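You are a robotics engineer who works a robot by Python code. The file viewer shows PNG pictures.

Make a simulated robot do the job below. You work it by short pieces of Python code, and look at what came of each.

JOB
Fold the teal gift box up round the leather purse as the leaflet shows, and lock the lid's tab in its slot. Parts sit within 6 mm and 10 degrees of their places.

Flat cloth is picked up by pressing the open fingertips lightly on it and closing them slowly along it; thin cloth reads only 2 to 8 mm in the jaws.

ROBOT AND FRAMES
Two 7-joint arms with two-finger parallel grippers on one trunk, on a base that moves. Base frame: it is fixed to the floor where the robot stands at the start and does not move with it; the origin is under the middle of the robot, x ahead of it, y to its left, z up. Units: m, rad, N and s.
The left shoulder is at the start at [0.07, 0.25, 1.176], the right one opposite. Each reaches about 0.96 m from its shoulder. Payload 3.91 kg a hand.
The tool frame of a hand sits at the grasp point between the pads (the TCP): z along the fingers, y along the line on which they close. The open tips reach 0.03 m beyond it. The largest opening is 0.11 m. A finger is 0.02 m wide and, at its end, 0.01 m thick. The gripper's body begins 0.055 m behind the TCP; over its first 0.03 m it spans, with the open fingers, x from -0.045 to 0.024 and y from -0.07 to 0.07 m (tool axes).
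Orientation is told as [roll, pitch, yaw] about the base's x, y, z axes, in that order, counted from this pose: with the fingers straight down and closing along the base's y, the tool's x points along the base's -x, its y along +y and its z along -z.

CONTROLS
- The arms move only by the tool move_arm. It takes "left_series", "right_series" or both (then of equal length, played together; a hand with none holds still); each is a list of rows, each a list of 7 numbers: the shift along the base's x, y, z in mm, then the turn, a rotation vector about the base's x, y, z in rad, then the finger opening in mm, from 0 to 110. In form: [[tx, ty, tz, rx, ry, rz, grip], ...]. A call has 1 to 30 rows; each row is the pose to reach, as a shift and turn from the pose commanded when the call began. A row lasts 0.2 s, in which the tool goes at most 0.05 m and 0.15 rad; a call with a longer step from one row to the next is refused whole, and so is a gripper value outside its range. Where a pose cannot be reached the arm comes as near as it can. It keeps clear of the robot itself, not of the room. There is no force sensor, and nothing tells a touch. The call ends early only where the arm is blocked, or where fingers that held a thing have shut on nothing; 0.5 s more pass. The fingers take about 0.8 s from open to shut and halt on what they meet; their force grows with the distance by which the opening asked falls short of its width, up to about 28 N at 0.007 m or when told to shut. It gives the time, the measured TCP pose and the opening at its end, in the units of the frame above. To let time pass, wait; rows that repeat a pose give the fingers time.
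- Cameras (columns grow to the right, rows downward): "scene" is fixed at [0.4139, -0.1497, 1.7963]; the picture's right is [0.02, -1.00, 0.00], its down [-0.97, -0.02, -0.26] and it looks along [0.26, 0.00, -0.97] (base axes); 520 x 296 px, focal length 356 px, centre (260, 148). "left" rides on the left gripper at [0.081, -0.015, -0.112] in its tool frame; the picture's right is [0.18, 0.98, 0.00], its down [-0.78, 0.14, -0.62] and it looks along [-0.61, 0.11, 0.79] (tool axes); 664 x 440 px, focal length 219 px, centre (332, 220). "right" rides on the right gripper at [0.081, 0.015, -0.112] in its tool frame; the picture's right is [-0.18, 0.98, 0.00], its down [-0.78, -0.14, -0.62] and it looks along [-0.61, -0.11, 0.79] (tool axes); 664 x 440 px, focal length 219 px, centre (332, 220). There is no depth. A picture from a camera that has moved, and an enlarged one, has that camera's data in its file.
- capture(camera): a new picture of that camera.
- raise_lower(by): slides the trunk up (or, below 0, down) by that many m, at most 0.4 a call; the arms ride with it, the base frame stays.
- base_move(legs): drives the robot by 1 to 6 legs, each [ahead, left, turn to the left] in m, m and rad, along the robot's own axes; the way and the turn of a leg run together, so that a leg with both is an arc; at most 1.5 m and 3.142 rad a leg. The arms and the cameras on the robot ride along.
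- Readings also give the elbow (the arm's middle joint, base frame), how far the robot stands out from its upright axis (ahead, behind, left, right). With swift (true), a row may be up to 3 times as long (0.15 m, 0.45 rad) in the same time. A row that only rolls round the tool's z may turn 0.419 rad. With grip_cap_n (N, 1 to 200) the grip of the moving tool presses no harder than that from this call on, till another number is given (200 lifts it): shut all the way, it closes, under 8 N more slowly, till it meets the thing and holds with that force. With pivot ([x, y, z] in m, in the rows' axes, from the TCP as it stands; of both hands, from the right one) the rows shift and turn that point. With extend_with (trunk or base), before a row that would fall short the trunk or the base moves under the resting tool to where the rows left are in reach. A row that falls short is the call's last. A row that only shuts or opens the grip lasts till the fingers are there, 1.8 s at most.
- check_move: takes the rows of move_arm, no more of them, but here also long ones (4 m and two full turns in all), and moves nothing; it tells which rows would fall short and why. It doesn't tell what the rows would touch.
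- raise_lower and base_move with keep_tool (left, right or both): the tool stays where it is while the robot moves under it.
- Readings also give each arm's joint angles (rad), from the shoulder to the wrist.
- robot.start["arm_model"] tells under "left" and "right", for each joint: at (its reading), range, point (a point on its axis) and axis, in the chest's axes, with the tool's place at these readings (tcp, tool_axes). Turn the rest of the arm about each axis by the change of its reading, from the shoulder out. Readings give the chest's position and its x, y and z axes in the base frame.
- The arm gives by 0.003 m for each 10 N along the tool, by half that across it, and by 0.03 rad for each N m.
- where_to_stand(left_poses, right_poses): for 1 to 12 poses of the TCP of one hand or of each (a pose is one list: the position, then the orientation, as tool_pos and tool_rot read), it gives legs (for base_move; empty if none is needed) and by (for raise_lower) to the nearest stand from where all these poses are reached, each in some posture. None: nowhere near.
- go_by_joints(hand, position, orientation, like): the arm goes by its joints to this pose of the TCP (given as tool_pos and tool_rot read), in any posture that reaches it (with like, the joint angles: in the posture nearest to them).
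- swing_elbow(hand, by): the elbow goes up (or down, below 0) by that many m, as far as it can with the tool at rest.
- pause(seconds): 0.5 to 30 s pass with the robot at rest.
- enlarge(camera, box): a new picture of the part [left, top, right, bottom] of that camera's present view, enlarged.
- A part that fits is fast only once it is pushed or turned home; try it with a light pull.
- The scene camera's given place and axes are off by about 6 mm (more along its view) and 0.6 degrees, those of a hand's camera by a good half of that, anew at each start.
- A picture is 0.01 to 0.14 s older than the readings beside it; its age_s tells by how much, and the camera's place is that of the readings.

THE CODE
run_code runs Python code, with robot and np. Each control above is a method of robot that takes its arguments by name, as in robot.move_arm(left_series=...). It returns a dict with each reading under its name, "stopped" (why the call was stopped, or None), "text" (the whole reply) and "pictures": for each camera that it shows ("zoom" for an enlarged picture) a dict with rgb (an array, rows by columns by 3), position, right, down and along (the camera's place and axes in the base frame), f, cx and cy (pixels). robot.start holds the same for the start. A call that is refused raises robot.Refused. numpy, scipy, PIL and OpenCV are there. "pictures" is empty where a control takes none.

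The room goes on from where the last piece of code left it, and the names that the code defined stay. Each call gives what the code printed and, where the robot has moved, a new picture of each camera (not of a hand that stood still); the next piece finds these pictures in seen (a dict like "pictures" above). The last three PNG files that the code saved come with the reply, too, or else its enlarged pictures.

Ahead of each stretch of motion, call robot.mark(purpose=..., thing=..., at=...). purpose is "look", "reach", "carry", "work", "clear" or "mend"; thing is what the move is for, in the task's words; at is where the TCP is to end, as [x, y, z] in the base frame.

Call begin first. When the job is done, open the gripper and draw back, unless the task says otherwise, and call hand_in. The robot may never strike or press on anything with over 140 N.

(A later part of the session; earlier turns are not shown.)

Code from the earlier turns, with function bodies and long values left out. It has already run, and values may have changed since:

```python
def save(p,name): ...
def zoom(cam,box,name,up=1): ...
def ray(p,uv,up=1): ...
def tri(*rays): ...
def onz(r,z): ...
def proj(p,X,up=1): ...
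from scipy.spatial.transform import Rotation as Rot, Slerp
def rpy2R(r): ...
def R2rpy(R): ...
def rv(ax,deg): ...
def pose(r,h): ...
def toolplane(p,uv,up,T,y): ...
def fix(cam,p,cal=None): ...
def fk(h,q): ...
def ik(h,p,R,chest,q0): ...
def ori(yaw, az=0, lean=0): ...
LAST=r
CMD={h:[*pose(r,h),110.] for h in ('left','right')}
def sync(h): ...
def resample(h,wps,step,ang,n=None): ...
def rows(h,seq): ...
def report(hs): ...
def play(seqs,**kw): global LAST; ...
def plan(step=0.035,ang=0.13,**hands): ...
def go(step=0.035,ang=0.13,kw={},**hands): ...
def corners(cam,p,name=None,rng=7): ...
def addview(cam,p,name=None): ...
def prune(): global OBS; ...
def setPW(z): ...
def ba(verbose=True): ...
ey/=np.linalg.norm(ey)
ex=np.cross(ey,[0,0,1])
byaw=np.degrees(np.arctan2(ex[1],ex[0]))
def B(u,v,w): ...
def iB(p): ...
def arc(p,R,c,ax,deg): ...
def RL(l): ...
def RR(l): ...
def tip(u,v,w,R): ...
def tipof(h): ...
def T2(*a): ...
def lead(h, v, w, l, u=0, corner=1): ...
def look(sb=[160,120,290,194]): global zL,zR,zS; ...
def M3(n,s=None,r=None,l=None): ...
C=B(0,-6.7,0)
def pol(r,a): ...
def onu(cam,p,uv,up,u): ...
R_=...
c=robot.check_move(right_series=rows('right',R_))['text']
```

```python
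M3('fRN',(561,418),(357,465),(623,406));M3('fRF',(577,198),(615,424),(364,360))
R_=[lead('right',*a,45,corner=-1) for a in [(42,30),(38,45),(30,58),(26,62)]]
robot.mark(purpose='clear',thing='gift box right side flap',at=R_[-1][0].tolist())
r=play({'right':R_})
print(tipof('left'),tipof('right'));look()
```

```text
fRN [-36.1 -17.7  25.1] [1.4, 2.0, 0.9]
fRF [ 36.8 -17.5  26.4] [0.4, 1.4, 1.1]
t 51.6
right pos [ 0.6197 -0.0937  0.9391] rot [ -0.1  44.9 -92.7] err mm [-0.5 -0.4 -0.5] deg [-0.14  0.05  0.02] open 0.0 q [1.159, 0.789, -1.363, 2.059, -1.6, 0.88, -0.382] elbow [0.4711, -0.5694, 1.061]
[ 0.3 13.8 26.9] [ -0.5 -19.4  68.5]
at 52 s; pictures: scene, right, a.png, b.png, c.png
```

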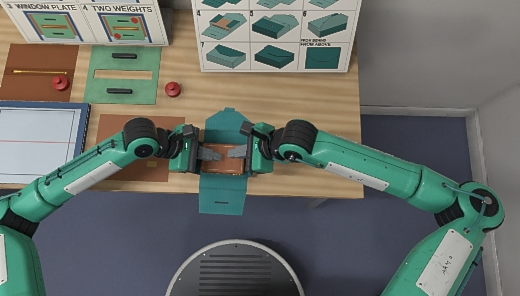

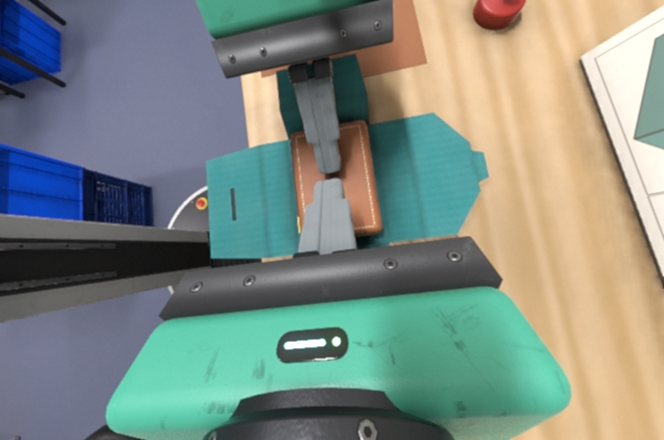

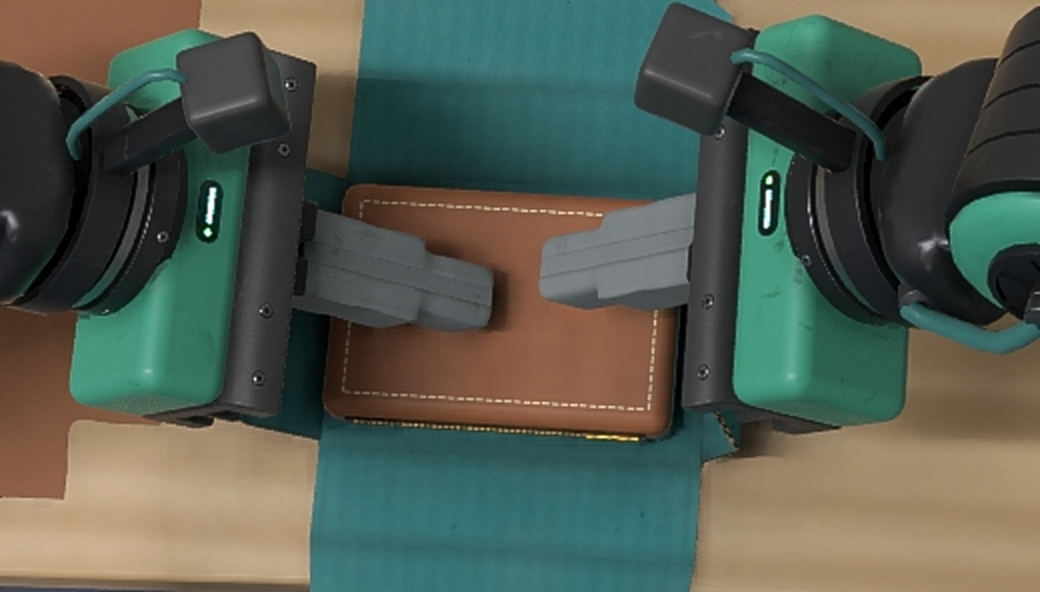

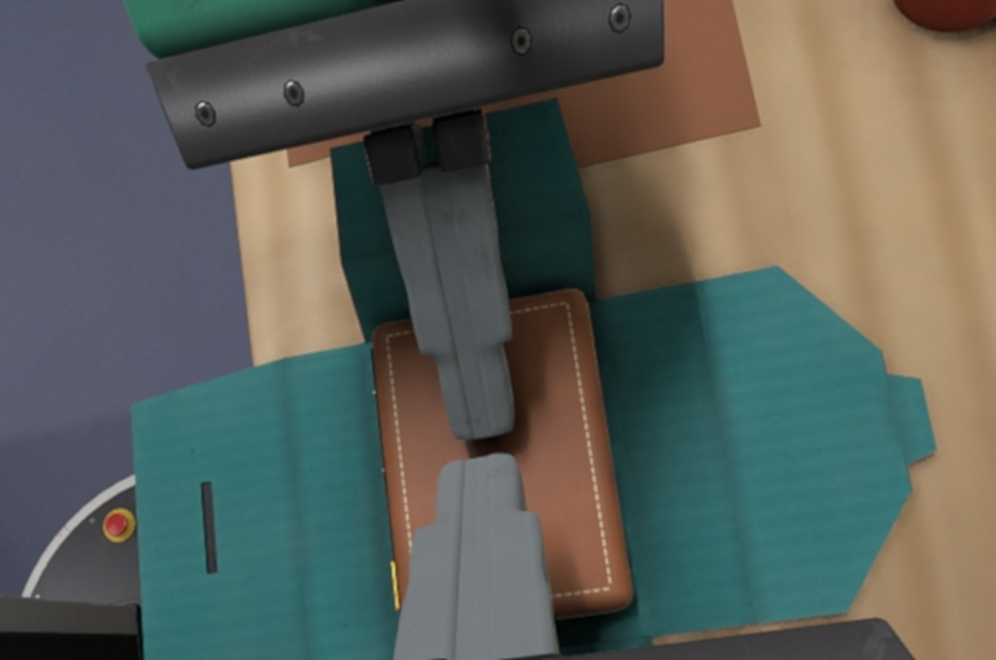

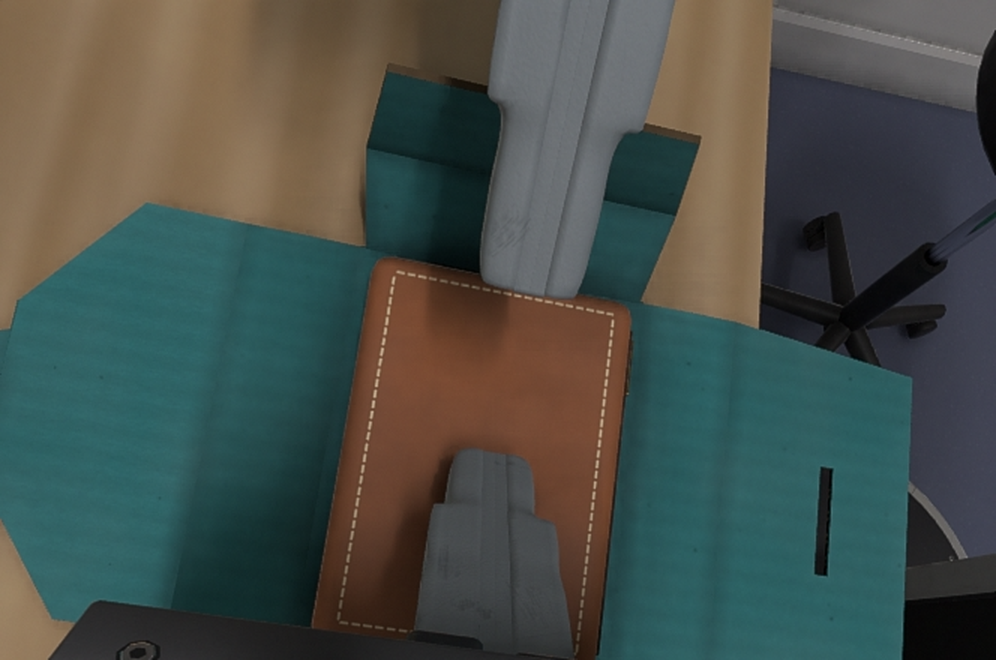

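```python
M3('wRN',(736,451),None,(674,214))
def pair(cam,p,a,b,W,up=1.5):
    # two ends of an edge along u with known width
    q=fix(cam,p);(o,d1),(o,d2)=ray(q,a,up),ray(q,b,up)
    t=np.linalg.lstsq(np.array([-d1,d2]).T,W/1000*ex,rcond=None)[0];return iB(o+(t[0]*d1+t[1]*d2)/2)
print('R crease',pair('left',zL,(674,214),(366,147),90.3),'R tip',pair('left',zL,(699,145),(386,73),73.3),'base',pair('left',zL,(641,303),(367,247),90.3))
print('L crease',pair('right',zR,(342,265),(591,216),90.3),'L tip',pair('right',zR,(330,149),(556,99),73.3))
```

```text
wRN [-44.9 -76.2  29.9] [0.8, 0.8]
R crease [ -0.4 -79.5  26.3] R tip [ -0.3 -68.4  61.9] base [ -1.3 -66.1   1.5]
L crease [ 1.7 83.5 22. ] L tip [  1.5 104.7  49.5]
at 52 s; pictures: none, as the robot has not moved
```

```python
def tp(u,v,w,R,g): return (tip(u,v,w,R),R,g)
L_=[tp(0,14,32,RL(45),0),tp(0,8,38,RL(46),50),tp(0,-4,40,RL(48),102),tp(0,-20,39,RL(50),102),tp(0,-38,35,RL(50),102),tp(0,-55,28,RL(50),102),tp(0,-70,19,RL(50),102),tp(0,-77,14,RL(50),102)]
R_=[lead('right',v,w,l,corner=-1) for v,w,l in [(32,67,46),(46,71,48),(62,72,51),(76,70,54),(83,65,55),(84,59,55),(83,55,55),(82,53,55)]]
pl={'left':L_,'right':R_}
robot.mark(purpose='reach',thing='gift box right side wall',at=L_[-1][0].tolist())
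c=robot.check_move(**{h+'_series':rows(h,s) for h,s in pl.items()})['text'];print(c)
if c.startswith('every'):
    r=play(pl)
    r=play({'left':[(*L_[-1][:2],80)]},grip_cap_n=12)
    print(tipof('left'),tipof('right'));look([180,120,310,194])
```

```text
every row is in reach
t 54.4
left pos [ 0.6193 -0.1065  0.8821] rot [ 0.3 49.9 87.4] err mm [-0.2  0.6 -0.5] deg [ 0.11  0.22 -0.15] open 0.1016 q [0.789, 0.464, -1.077, 1.888, 1.328, -1.047, 2.625] elbow [0.4683, 0.36, 0.9219]
right pos [ 0.6182 -0.1533  0.9263] rot [ -0.2  55.1 -92.9] err mm [ 0.9  0.6 -1.4] deg [ 0.12  0.09 -0.11] open 0.0 q [0.991, 0.969, -1.264, 2.061, -1.349, 0.747, -0.745] elbow [0.4062, -0.6166, 1.0489]
t 55.4
left pos [ 0.6193 -0.1079  0.8821] rot [-0.3 50.  87.1] err mm [-0.2 -0.8 -0.5] deg [ 0.03 -0.19 -0.01] open 0.09 q [0.787, 0.466, -1.075, 1.892, 1.325, -1.044, 2.623] elbow [0.4632, 0.3642, 0.9227]
[ -0.1 -77.8  13.5] [  0.9 -76.1  60. ]
at 55 s; pictures: scene, right, left, a.png, b.png, c.png
```

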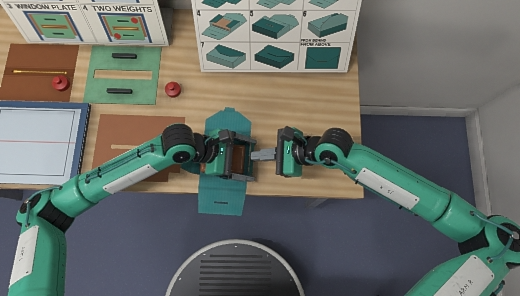

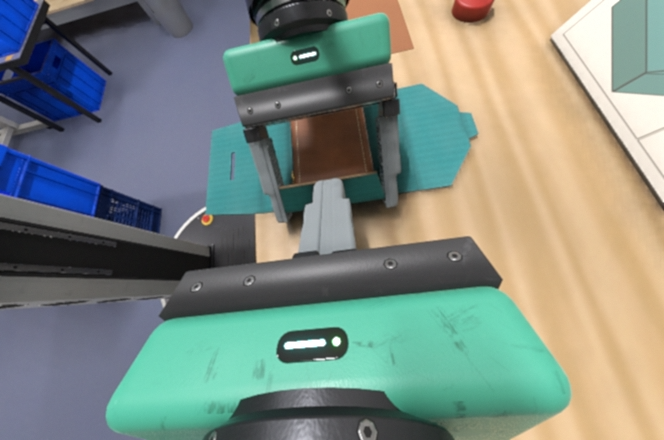

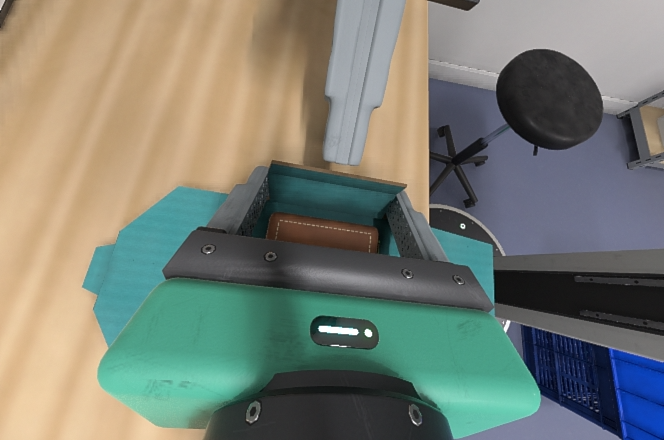

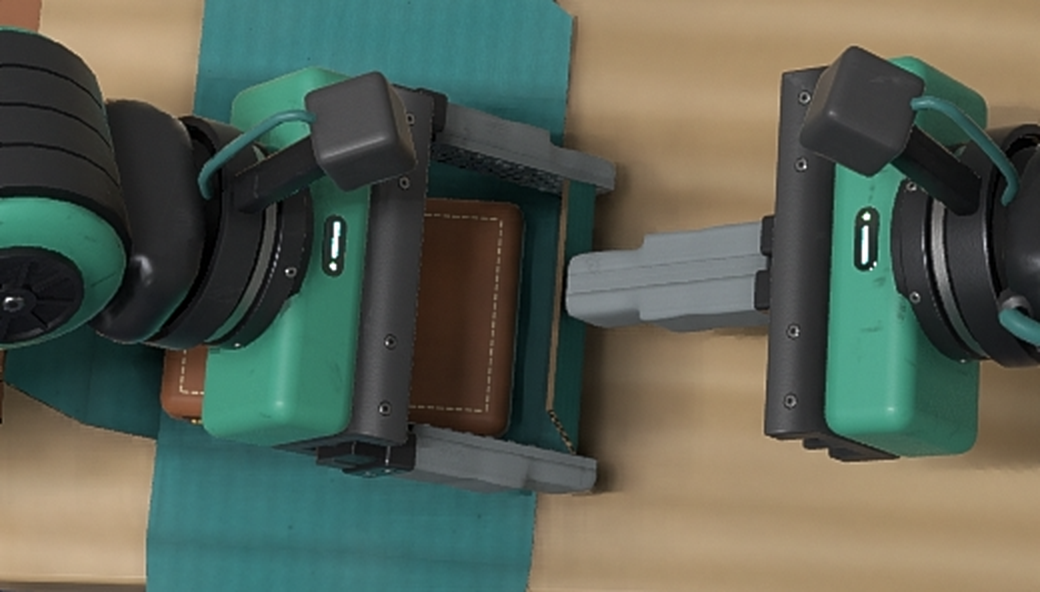

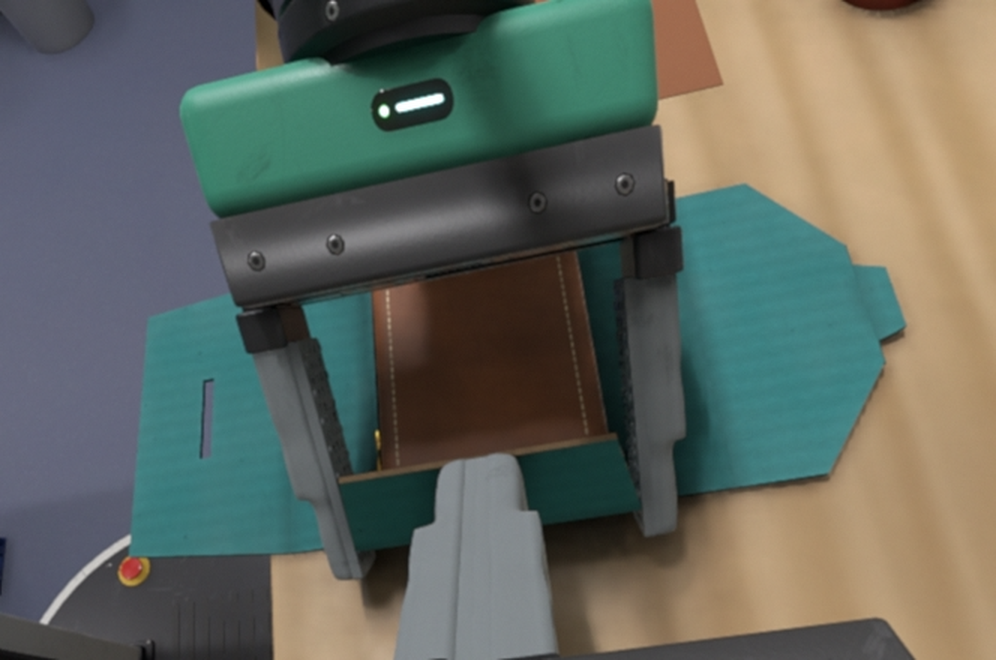

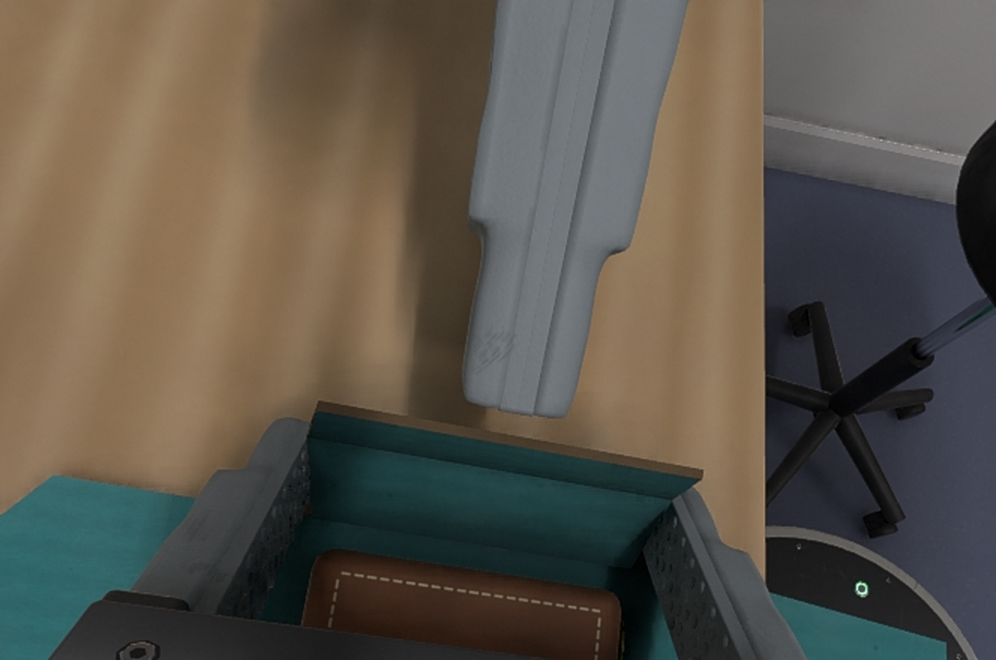

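```python
M3('fRN',(552,408),(339,484),(703,469));M3('fRF',(570,180),(617,439),(319,400))
R_=[lead('right',v,w,55,corner=-1) for v,w in [(76,50),(67,46.5),(61.5,41.5),(57.5,35.5),(56.3,31)]]
robot.mark(purpose='work',thing='gift box right side flap',at=R_[-1][0].tolist())
c=robot.check_move(right_series=rows('right',R_))['text'];print(c)
if c.startswith('every'):
    r=play({'right':R_})
    print(tipof('left'),tipof('right'));look([180,120,310,194])
```

```text
fRN [-37.6 -69.5  64. ] [1.2, 1.0, 1.0]
fRF [ 35.2 -70.2  65.3] [0.9, 1.2, 1.2]
every row is in reach
t 56.9
right pos [ 0.6176 -0.128   0.9058] rot [ -0.1  55.1 -92.9] err mm [-0.9  0.2  0.1] deg [ 0.12  0.06 -0.1 ] open 0.0 q [0.976, 0.902, -1.297, 2.037, -1.428, 0.712, -0.7] elbow [0.4188, -0.6017, 1.0334]
[  0.2 -76.5  12.8] [ -0.9 -50.3  39.3]
at 57 s; pictures: scene, right, a.png, b.png, c.png
```

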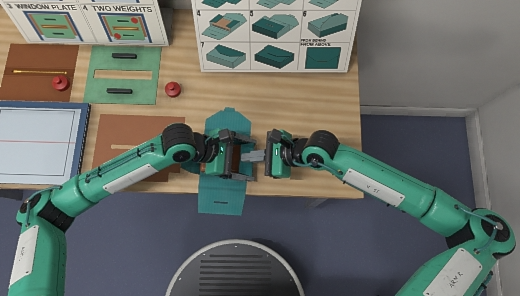

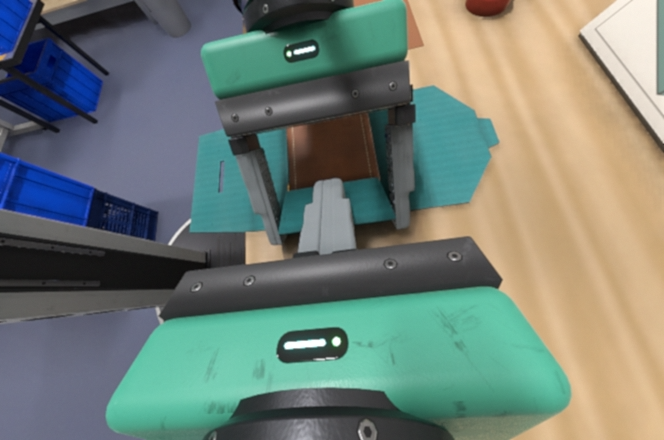

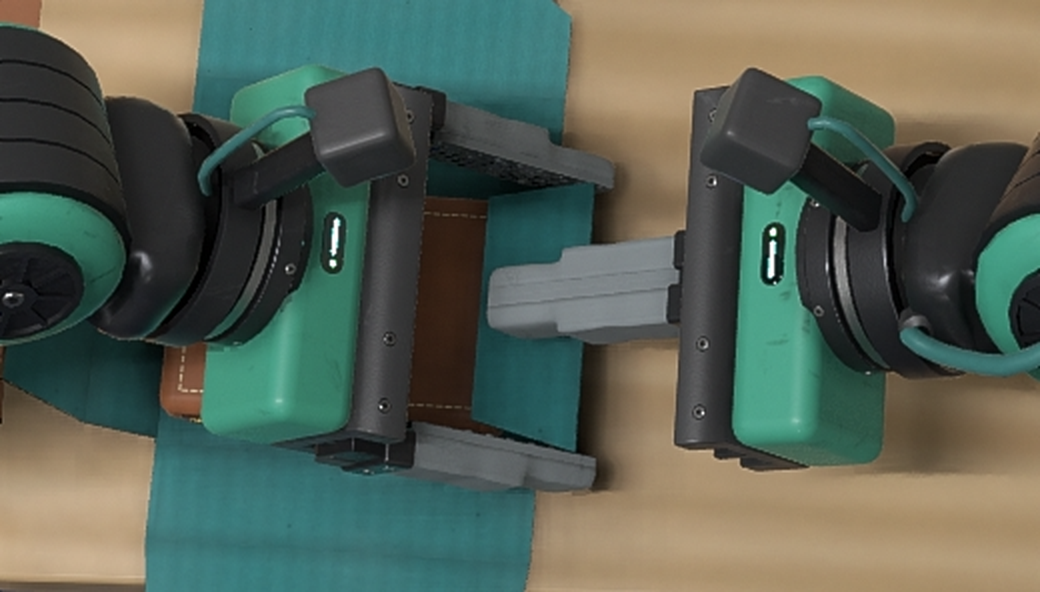

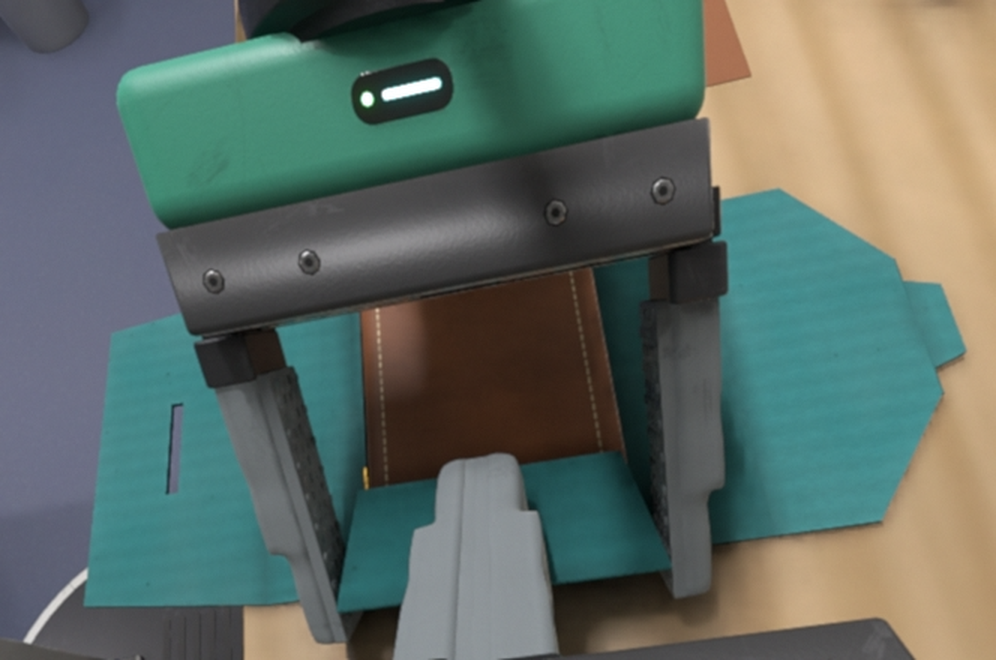

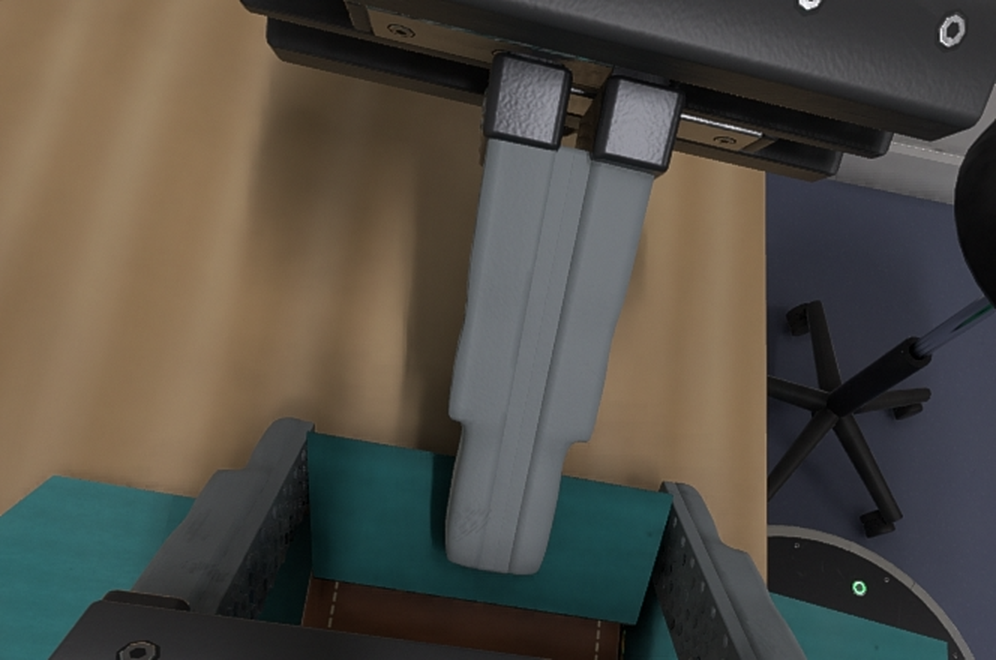

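```python
M3('fRN',(471,420),(358,490),(636,623));M3('fRF',(489,198),(617,450),(311,573));M3('wRN',None,(339,612),(671,492))
L0=tuple(CMD['left'])
L_=[(*L0[:2],102)]*2+[tp(0,-66,22,RL(50),102),tp(0,-42,40,RL(50),102),tp(0,-10,56,RL(49),90),tp(0,25,68,RL(48),60),tp(0,60,74,RL(47),30),tp(0,95,74,RL(46),0),tp(0,122,66,RL(45),0),tp(0,133,48,RL(45),0),tp(0,125,30,RL(45),0),tp(0,110,17,RL(45),0),lead('left',90,17.5,45)]
R_=[lead('right',v,w,l,corner=-1) for v,w,l in [(57,37,55),(59,48,55),(59,60,55),(54,66,54),(42,65,52),(28,58,50),(18,46,47),(13,33,45),(12,24,45),(12,20,45),(12,17.3,45)]]
R_+=[R_[-1]]*(len(L_)-len(R_))
pl={'left':L_,'right':R_}
robot.mark(purpose='reach',thing='gift box left side wall',at=L_[-1][0].tolist())
c=robot.check_move(**{h+'_series':rows(h,s) for h,s in pl.items()})['text'];print(c)
if c.startswith('every'):
    r=play(pl,grip_cap_n=200)
    print(tipof('left'),tipof('right'));look()
```

```text
fRN [-36.5 -41.4  32.7] [1.5, 1.7, 1.1]
fRF [ 36.1 -42.4  36. ] [0.9, 0.5, 0.5]
wRN [-42.1 -75.   33.7] [0.4, 0.4]
every row is in reach
t 60.7
left pos [0.6255 0.0645 0.8801] rot [ 0.3 45.1 87.6] err mm [-2.1 -0.5 -0.8] deg [-0.08  0.21  0.08] open 0.0 q [0.723, 0.82, -0.939, 1.97, 1.573, -1.122, 2.372] elbow [0.3958, 0.4816, 0.9681]
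right pos [ 0.62   -0.0776  0.8968] rot [  0.3  45.3 -92.5] err mm [-0.8  1.7  1.9] deg [ 0.25 -0.21  0.  ] open 0.0 q [1.1, 0.747, -1.403, 2.016, -1.676, 0.82, -0.394] elbow [0.4718, -0.5558, 1.0406]
[-2.1 96.5  9.6] [-0.8 -3.2 26.4]
at 61 s; pictures: scene, right, left, a.png, b.png, c.png
```

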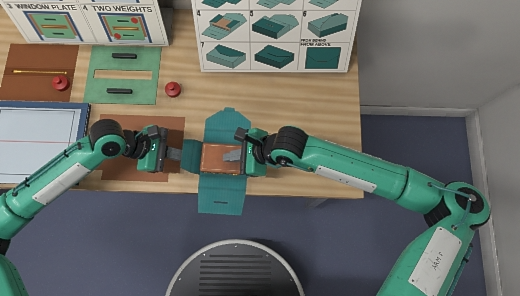

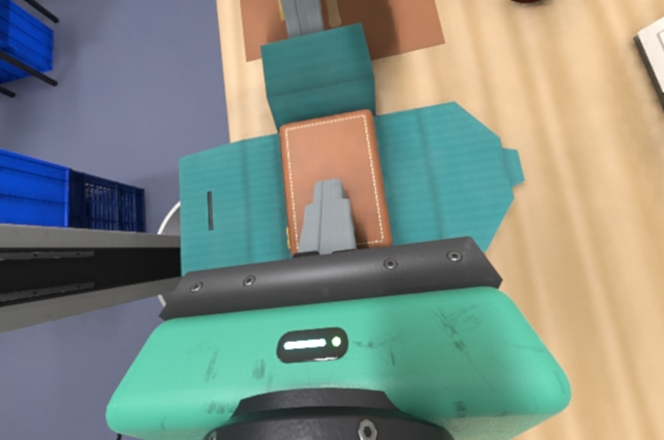

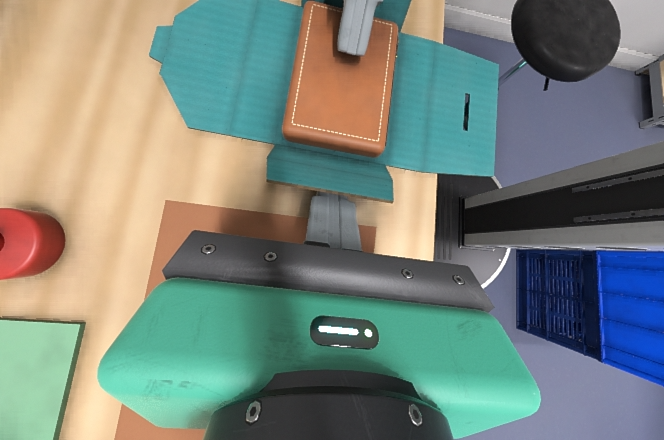

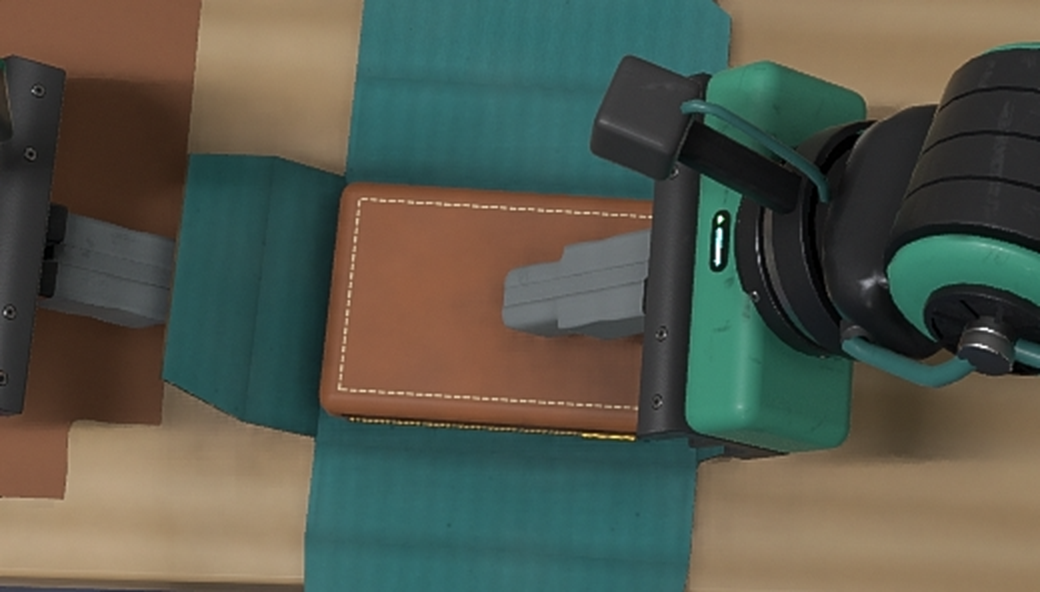

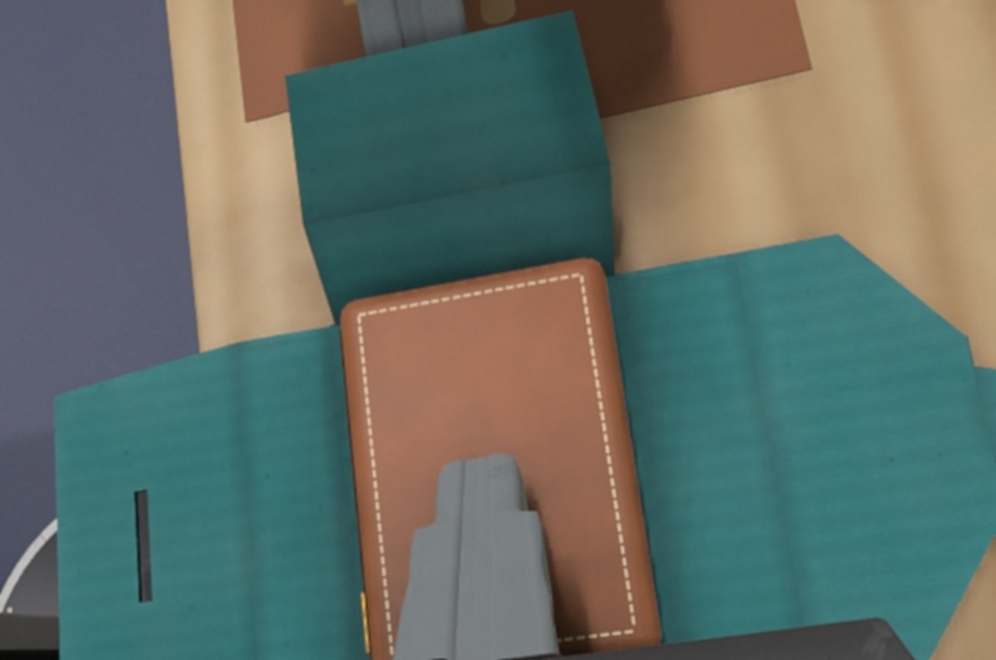

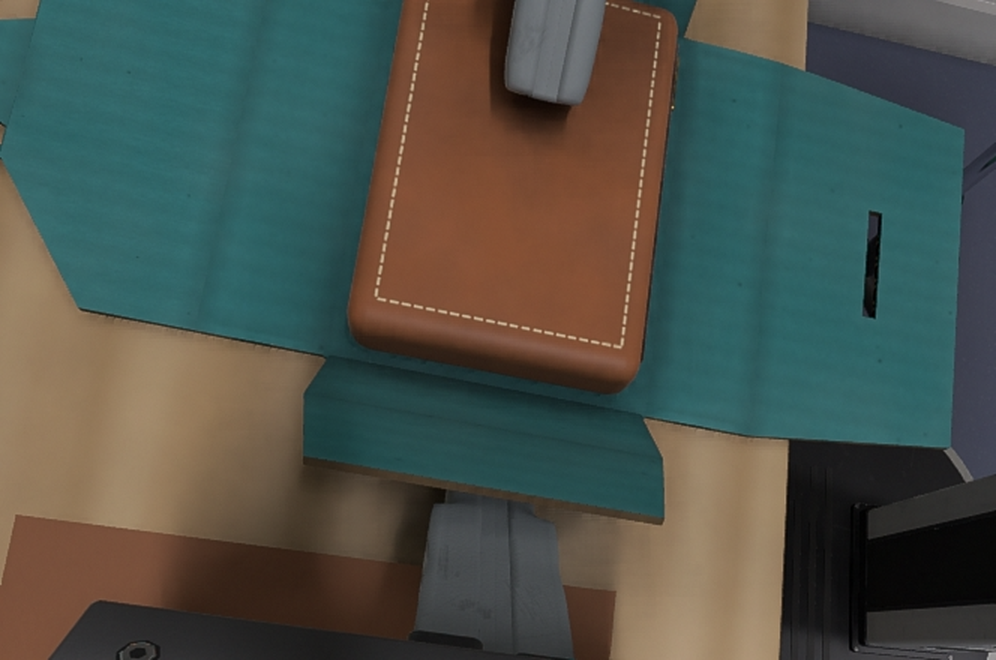

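```python
print([iB(onz(ray(fix('scene',zS),uv,2),C[2]+.0025)) for uv in [(316,437),(346,175),(698,461)]])
C=B(0.6,1.0,0)
L_=[lead('left',*pol(26.5,a),45) for a in (45,58,71,84,94)]+[lead('left',*a,45) for a in [(66,34),(67,44),(64,53),(56,55),(48,55),(42,56)]]+[lead('left',*a,45,corner=-1) for a in [(47,46.5),(42,42),(39,36.5),(38,31),(38,27),(38,25)]]
robot.mark(purpose='work',thing='gift box left side wall and flap',at=L_[-1][0].tolist())
c=robot.check_move(left_series=rows('left',L_))['text'];print(c)
if c.startswith('every'):
    r=play({'left':L_})
    print(tipof('left'),tipof('right'));look()
```

```text
[array([-44.7,  65. ,   2.5]), array([46.1, 64.2,  2.5]), array([-45. , -62.5,   2.5])]
every row is in reach
t 64.4
left pos [ 0.6236 -0.0014  0.902 ] rot [ 0.3 45.1 87.5] err mm [-1.5 -1.3 -0.6] deg [-0.08  0.21 -0.03] open 0.0 q [0.801, 0.688, -0.995, 1.981, 1.473, -1.138, 2.539] elbow [0.4344, 0.4381, 0.9614]
[-1.6 29.5 31.5] [-1.  -4.5 26.4]
at 64 s; pictures: scene, left, a.png, b.png, c.png
```

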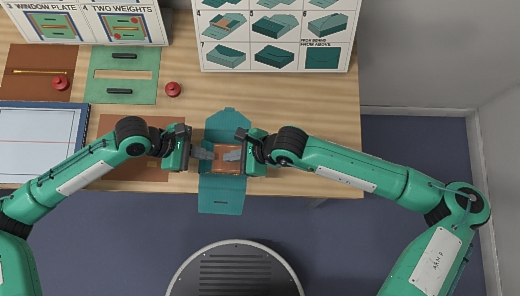

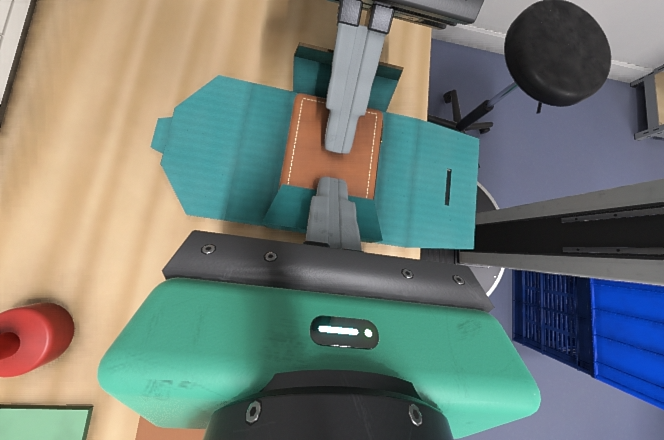

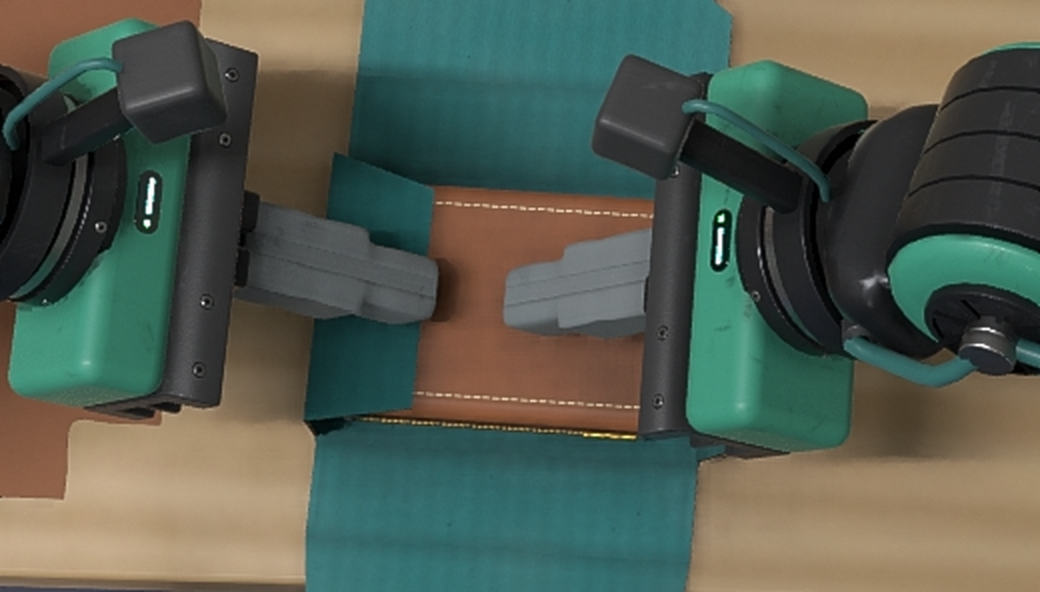

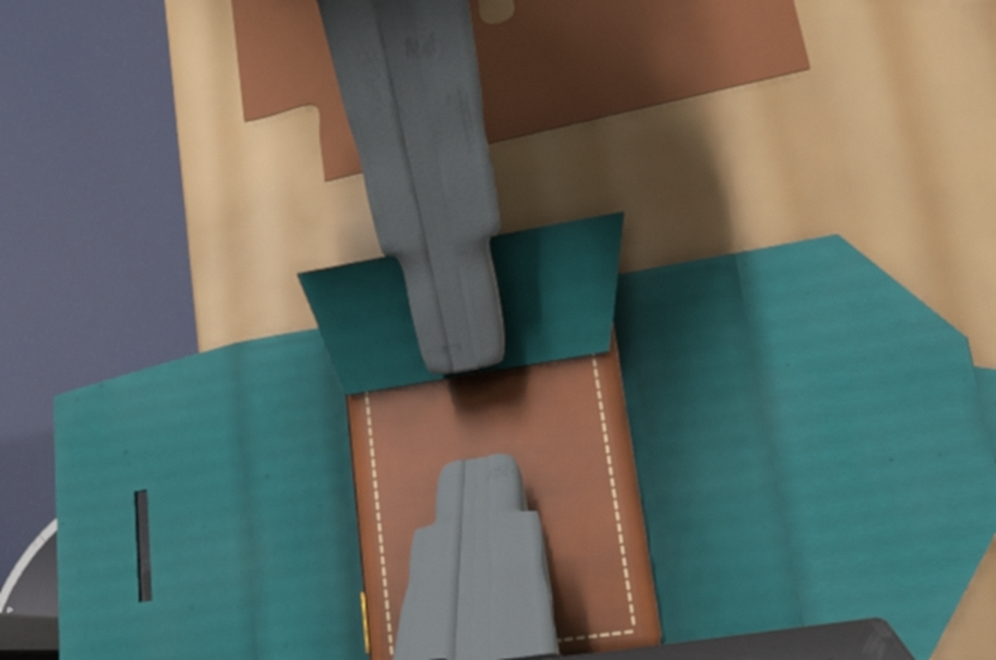

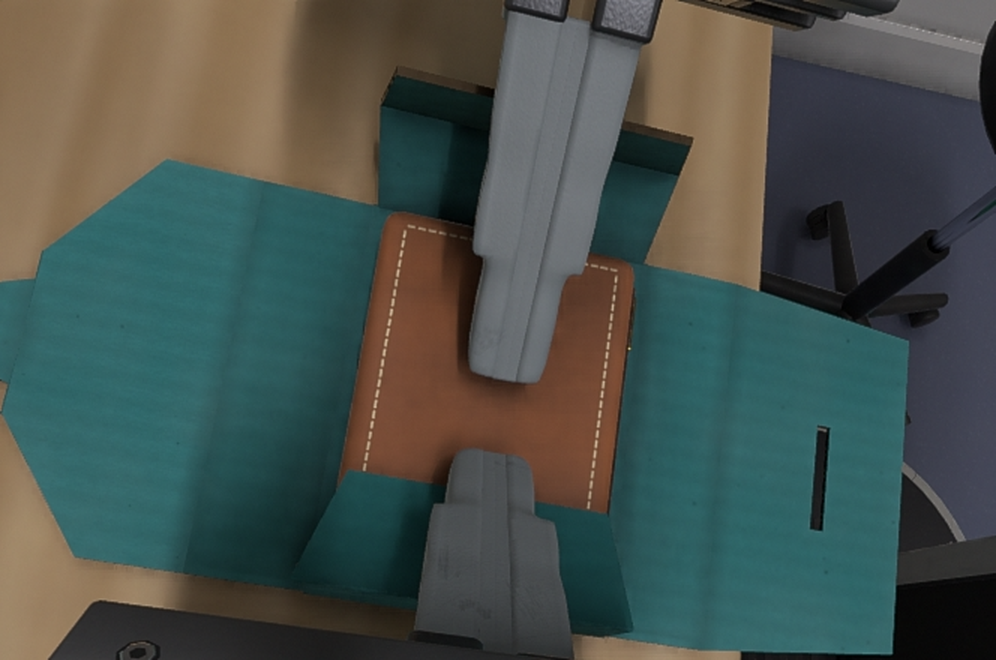

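```python
M3('fLN',(411,408),(346,394),(610,515));M3('fLF',(434,187),(612,350),(346,470));M3('wLN',(304,420),(298,273),(633,630));M3('wLF',(334,152),(624,212))
print('R crease',pair('left',zL,(678,176),(380,104),90.3),'R tip',pair('left',zL,(691,147),(396,77),73.3),'base',pair('left',zL,(644,263),(379,206),90.3))
print([onu('left',zL,a,1.5,u) for a,u in [((678,176),-45.2),((380,104),45.2),((691,147),-36.7),((396,77),36.7)]])
def onv(cam,p,uv,up,vs):
    o,d=ray(fix(cam,p),uv,up);return [iB(o+d*((B(0,v,0)-o)@ey)/(d@ey)) for v in vs]
print(onv('left',zL,(678,176),1.5,[-72,-76,-80]),onv('left',zL,(691,147),1.5,[-55,-60,-65,-70]))
```

```text
fLN [-36.5  30.   24.2] [1.0, 2.4, 1.6]
fLF [37.5 29.1 25.4] [0.6, 1.8, 1.3]
wLN [-43.9  62.5  32.9] [1.4, 2.4, 1.7]
wLF [46.2 62.9 31.4] [0.9, 0.9]
R crease [ -1.5 -78.   27.5] R tip [ -1.2 -57.8  58.6] base [ -2.1 -65.9   1.7]
[array([-45.2, -74. ,  31.4]), array([ 45.2, -86.3,  18.9]), array([-36.7, -54.9,  61.6]), array([ 36.7, -65.3,  50.9])]
[array([-44.4, -72. ,  33.6]), array([-46. , -76. ,  29.2]), array([-47.6, -80. ,  24.8])] [array([-36.7, -55. ,  61.5]), array([-38.7, -60. ,  56.4]), array([-40.7, -65. ,  51.3]), array([-42.6, -70. ,  46.1])]
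at 64 s; pictures: none, as the robot has not moved
```

```python
from scipy.spatial import cKDTree
def boxpts(x,y,z,d=.008):
    g=[np.linspace(a,b,max(2,int((b-a)/d)+1)) for a,b in (x,y,z)];G=np.stack(np.meshgrid(*g,indexing='ij'),-1)
    m=np.ones(G.shape[:3],bool);m[1:-1,1:-1,1:-1]=0;return G[m]
def hand(h,p,R,g):
    g=g/2000;s=-1 if h=='left' else 1
    P_=[boxpts((-.045,.024),(-.07,.07),(-.12,-.055)),boxpts((-.042,.042),(-.042,.042),(-.235,-.12)),boxpts((.07,.108),(s*.016-.017,s*.016+.017),(-.141,-.103)),boxpts((.04,.08),(s*.012-.01,s*.012+.01),(-.15,-.125))]
    for k in (1,-1): P_+=[boxpts((-.01,.01),(g,g+.01),(.008,.03),.004)*[1,k,1],boxpts((-.01,.01),(g,g+.016),(-.055,.008),.005)*[1,k,1]]
    return np.vstack(P_)@R.T+p
def gaps(pl):
    n=len(next(iter(pl.values())));L=pl.get('left',[CMD['left']]*n);Rr=pl.get('right',[CMD['right']]*n)
    return [int(1000*cKDTree(hand('left',*a)).query(hand('right',*b))[0].min()) for a,b in zip(L,Rr)]
def run(pl,**kw):
    n=max(len(s) for s in pl.values());pl={h:list(s)+[s[-1]]*(n-len(s)) for h,s in pl.items()}
    g=gaps(pl);c=robot.check_move(**{h+'_series':rows(h,s[:30]) for h,s in pl.items()})['text'];print(c,'gaps',g)
    if not c.startswith('every') or min(g)<6: raise RuntimeError('not run')
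    r=play(pl,**kw);print('tips',tipof('left'),tipof('right'));return r
RH=ori(byaw-180)
L_=[lead('left',v,w,l,u,-1) for v,w,l,u in [(37,25,48,-4),(35.5,25,53,-10),(34,25,58,-16),(34,24.5,58,-17)]]
R_=[lead('right',v,w,45,corner=-1) for v,w in [(13.5,18),(15,18.3),(15.3,18.5),(15,20)]]
keep=list(CMD['right']);CMD['right']=list(R_[-1])
Rm=Slerp([0,1],Rot.from_matrix([RR(45),RH]))
R_+=plan(step=.03,ang=.145,right=[tp(3,-8,52,Rm(.1).as_matrix(),0),tp(12,-10,74,Rm(.35).as_matrix(),10),tp(33,-12,72,RH,110)])['right'];CMD['right']=keep
robot.mark(purpose='reach',thing='gift box side flaps',at=R_[-1][0].tolist())
r=run({'left':L_,'right':R_});look()
```

```text
every row is in reach gaps [24, 25, 26, 25, 23, 29, 34, 39, 42, 40, 37, 33, 29, 25, 22, 23, 26]
t 68.8
left pos [0.6072 0.0017 0.8991] rot [-0.1 58.1 87.4] err mm [-1.  -1.   0.9] deg [-0.1  -0.06  0.15] open 0.0 q [0.646, 0.733, -0.909, 2.002, 1.614, -0.974, 2.36] elbow [0.3946, 0.4562, 0.9383]
right pos [ 0.6564 -0.0661  0.95  ] rot [  0.   -0.1 177.6] err mm [ 1.3 -0.4 -1.3] deg [0.   0.06 0.3 ] open 0.1097 q [1.381, 0.37, -1.433, 1.799, -1.731, 1.676, 1.452] elbow [0.5714, -0.4249, 1.1073]
tips [-17.9  27.7  33.9] [ 34.3 -12.3  70.7]
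at 69 s; pictures: scene, right, left, a.png, b.png, c.png
```

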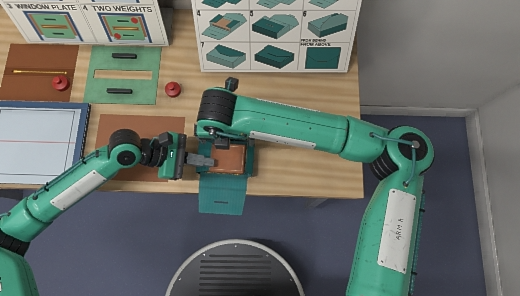

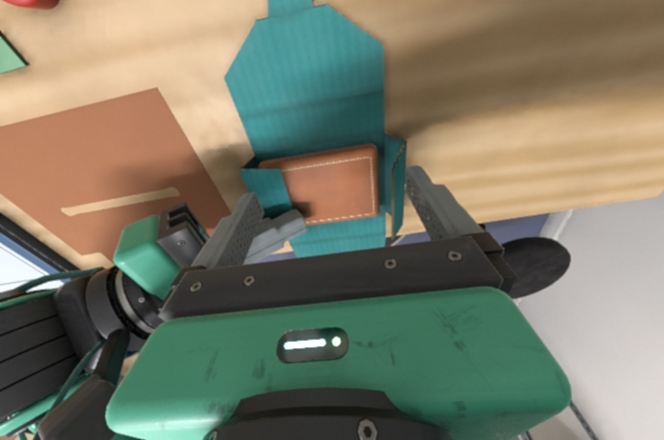

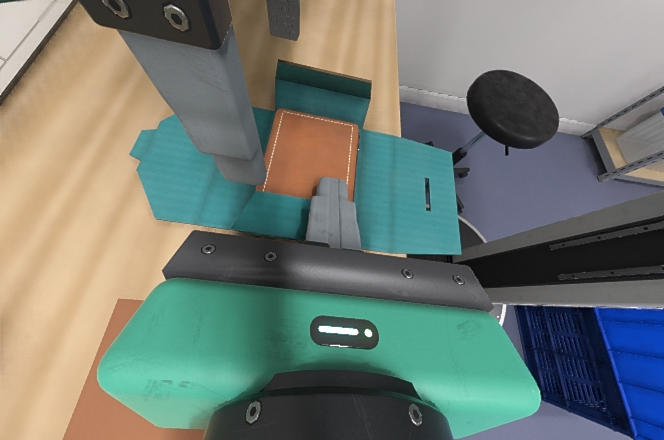

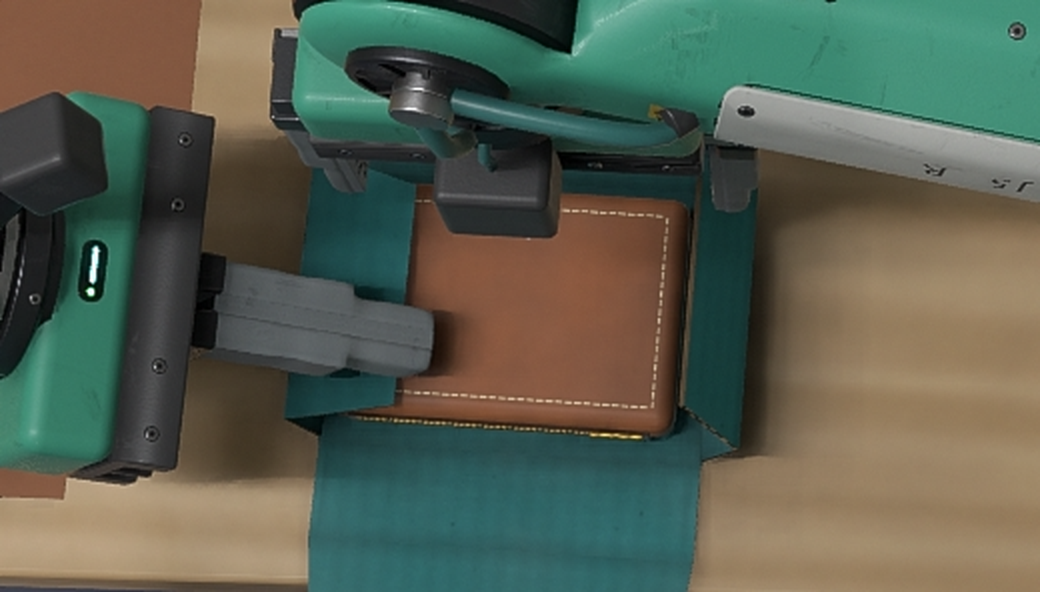

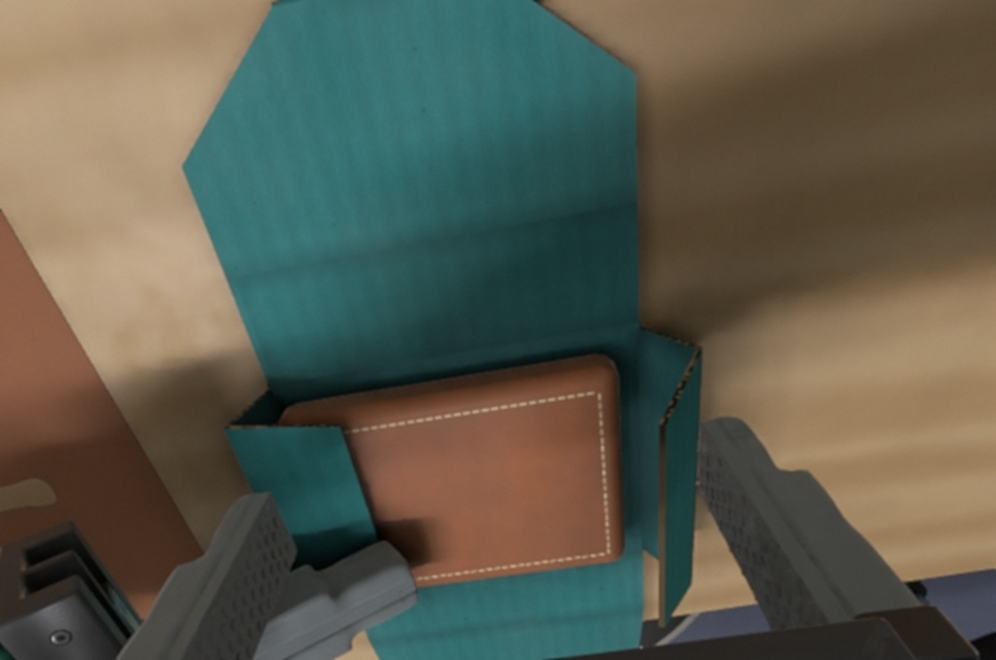

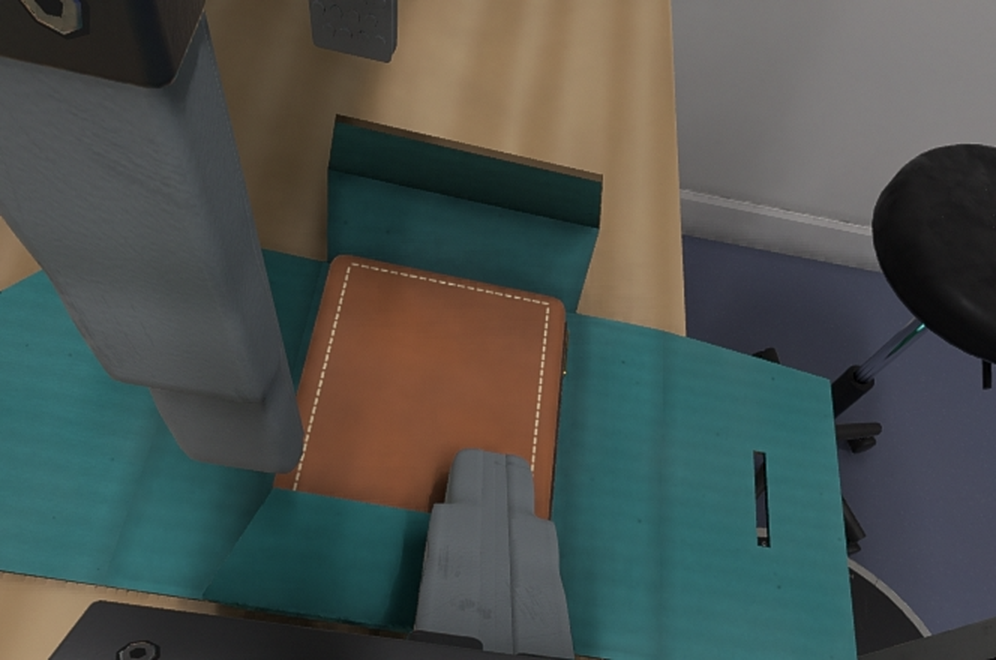

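```python
print([iB(onz(ray(fix('scene',zS),uv,2),C[2]+.0025)) for uv in [(320,436),(701,461)]])
M3('fLF',(416,184),(342,427),(274,488));M3('fRF',None,(667,425),(336,115));M3('pRF',(668,216),(600,393),(349,264));M3('pRN',(653,407),(609,553),(549,303))
C=B(0.2,-1.2,0)
R_=[tp(u,(a+b)/2,w,RH,a-b) for a,b,w,u in [(44,-66,61,32),(44,-66,52,31),(44,-58,50,31),(44,-48,49,31),(43,-40,46,32),(42,-34,41,33),(41,-31,35,34),(39,-31,30,34),(37,-31,26.5,34),(36,-31,25,34)]]
robot.mark(purpose='work',thing='gift box side flaps',at=R_[-1][0].tolist())
r=run({'right':R_});look()
```

```text
[array([-44.9,  62.7,   2.5]), array([-45.5, -64.5,   2.5])]
fLF [37.1 34.9 25.2] [0.9, 0.7, 1.4]
fRF [ 35.9 -61.7  56.8] [0.8, 0.8]
pRF [ 32.5 -48.6  20.4] [0.6, 0.5, 1.0]
pRN [-32.  -48.2  20.7] [0.4, 1.1, 1.2]
every row is in reach gaps [23, 22, 22, 18, 14, 12, 14, 17, 20, 20]
t 71.1
right pos [ 0.656  -0.0521  0.9045] rot [  0.2   0.2 177.6] err mm [-0.9  0.4  0.2] deg [-0.24 -0.16  0.3 ] open 0.0678 q [1.326, 0.337, -1.482, 1.756, -1.803, 1.621, 1.443] elbow [0.5718, -0.4134, 1.084]
tips [-18.3  29.1  33.6] [33.2  2.7 25.2]
at 71 s; pictures: scene, right, a.png, b.png, c.png
```

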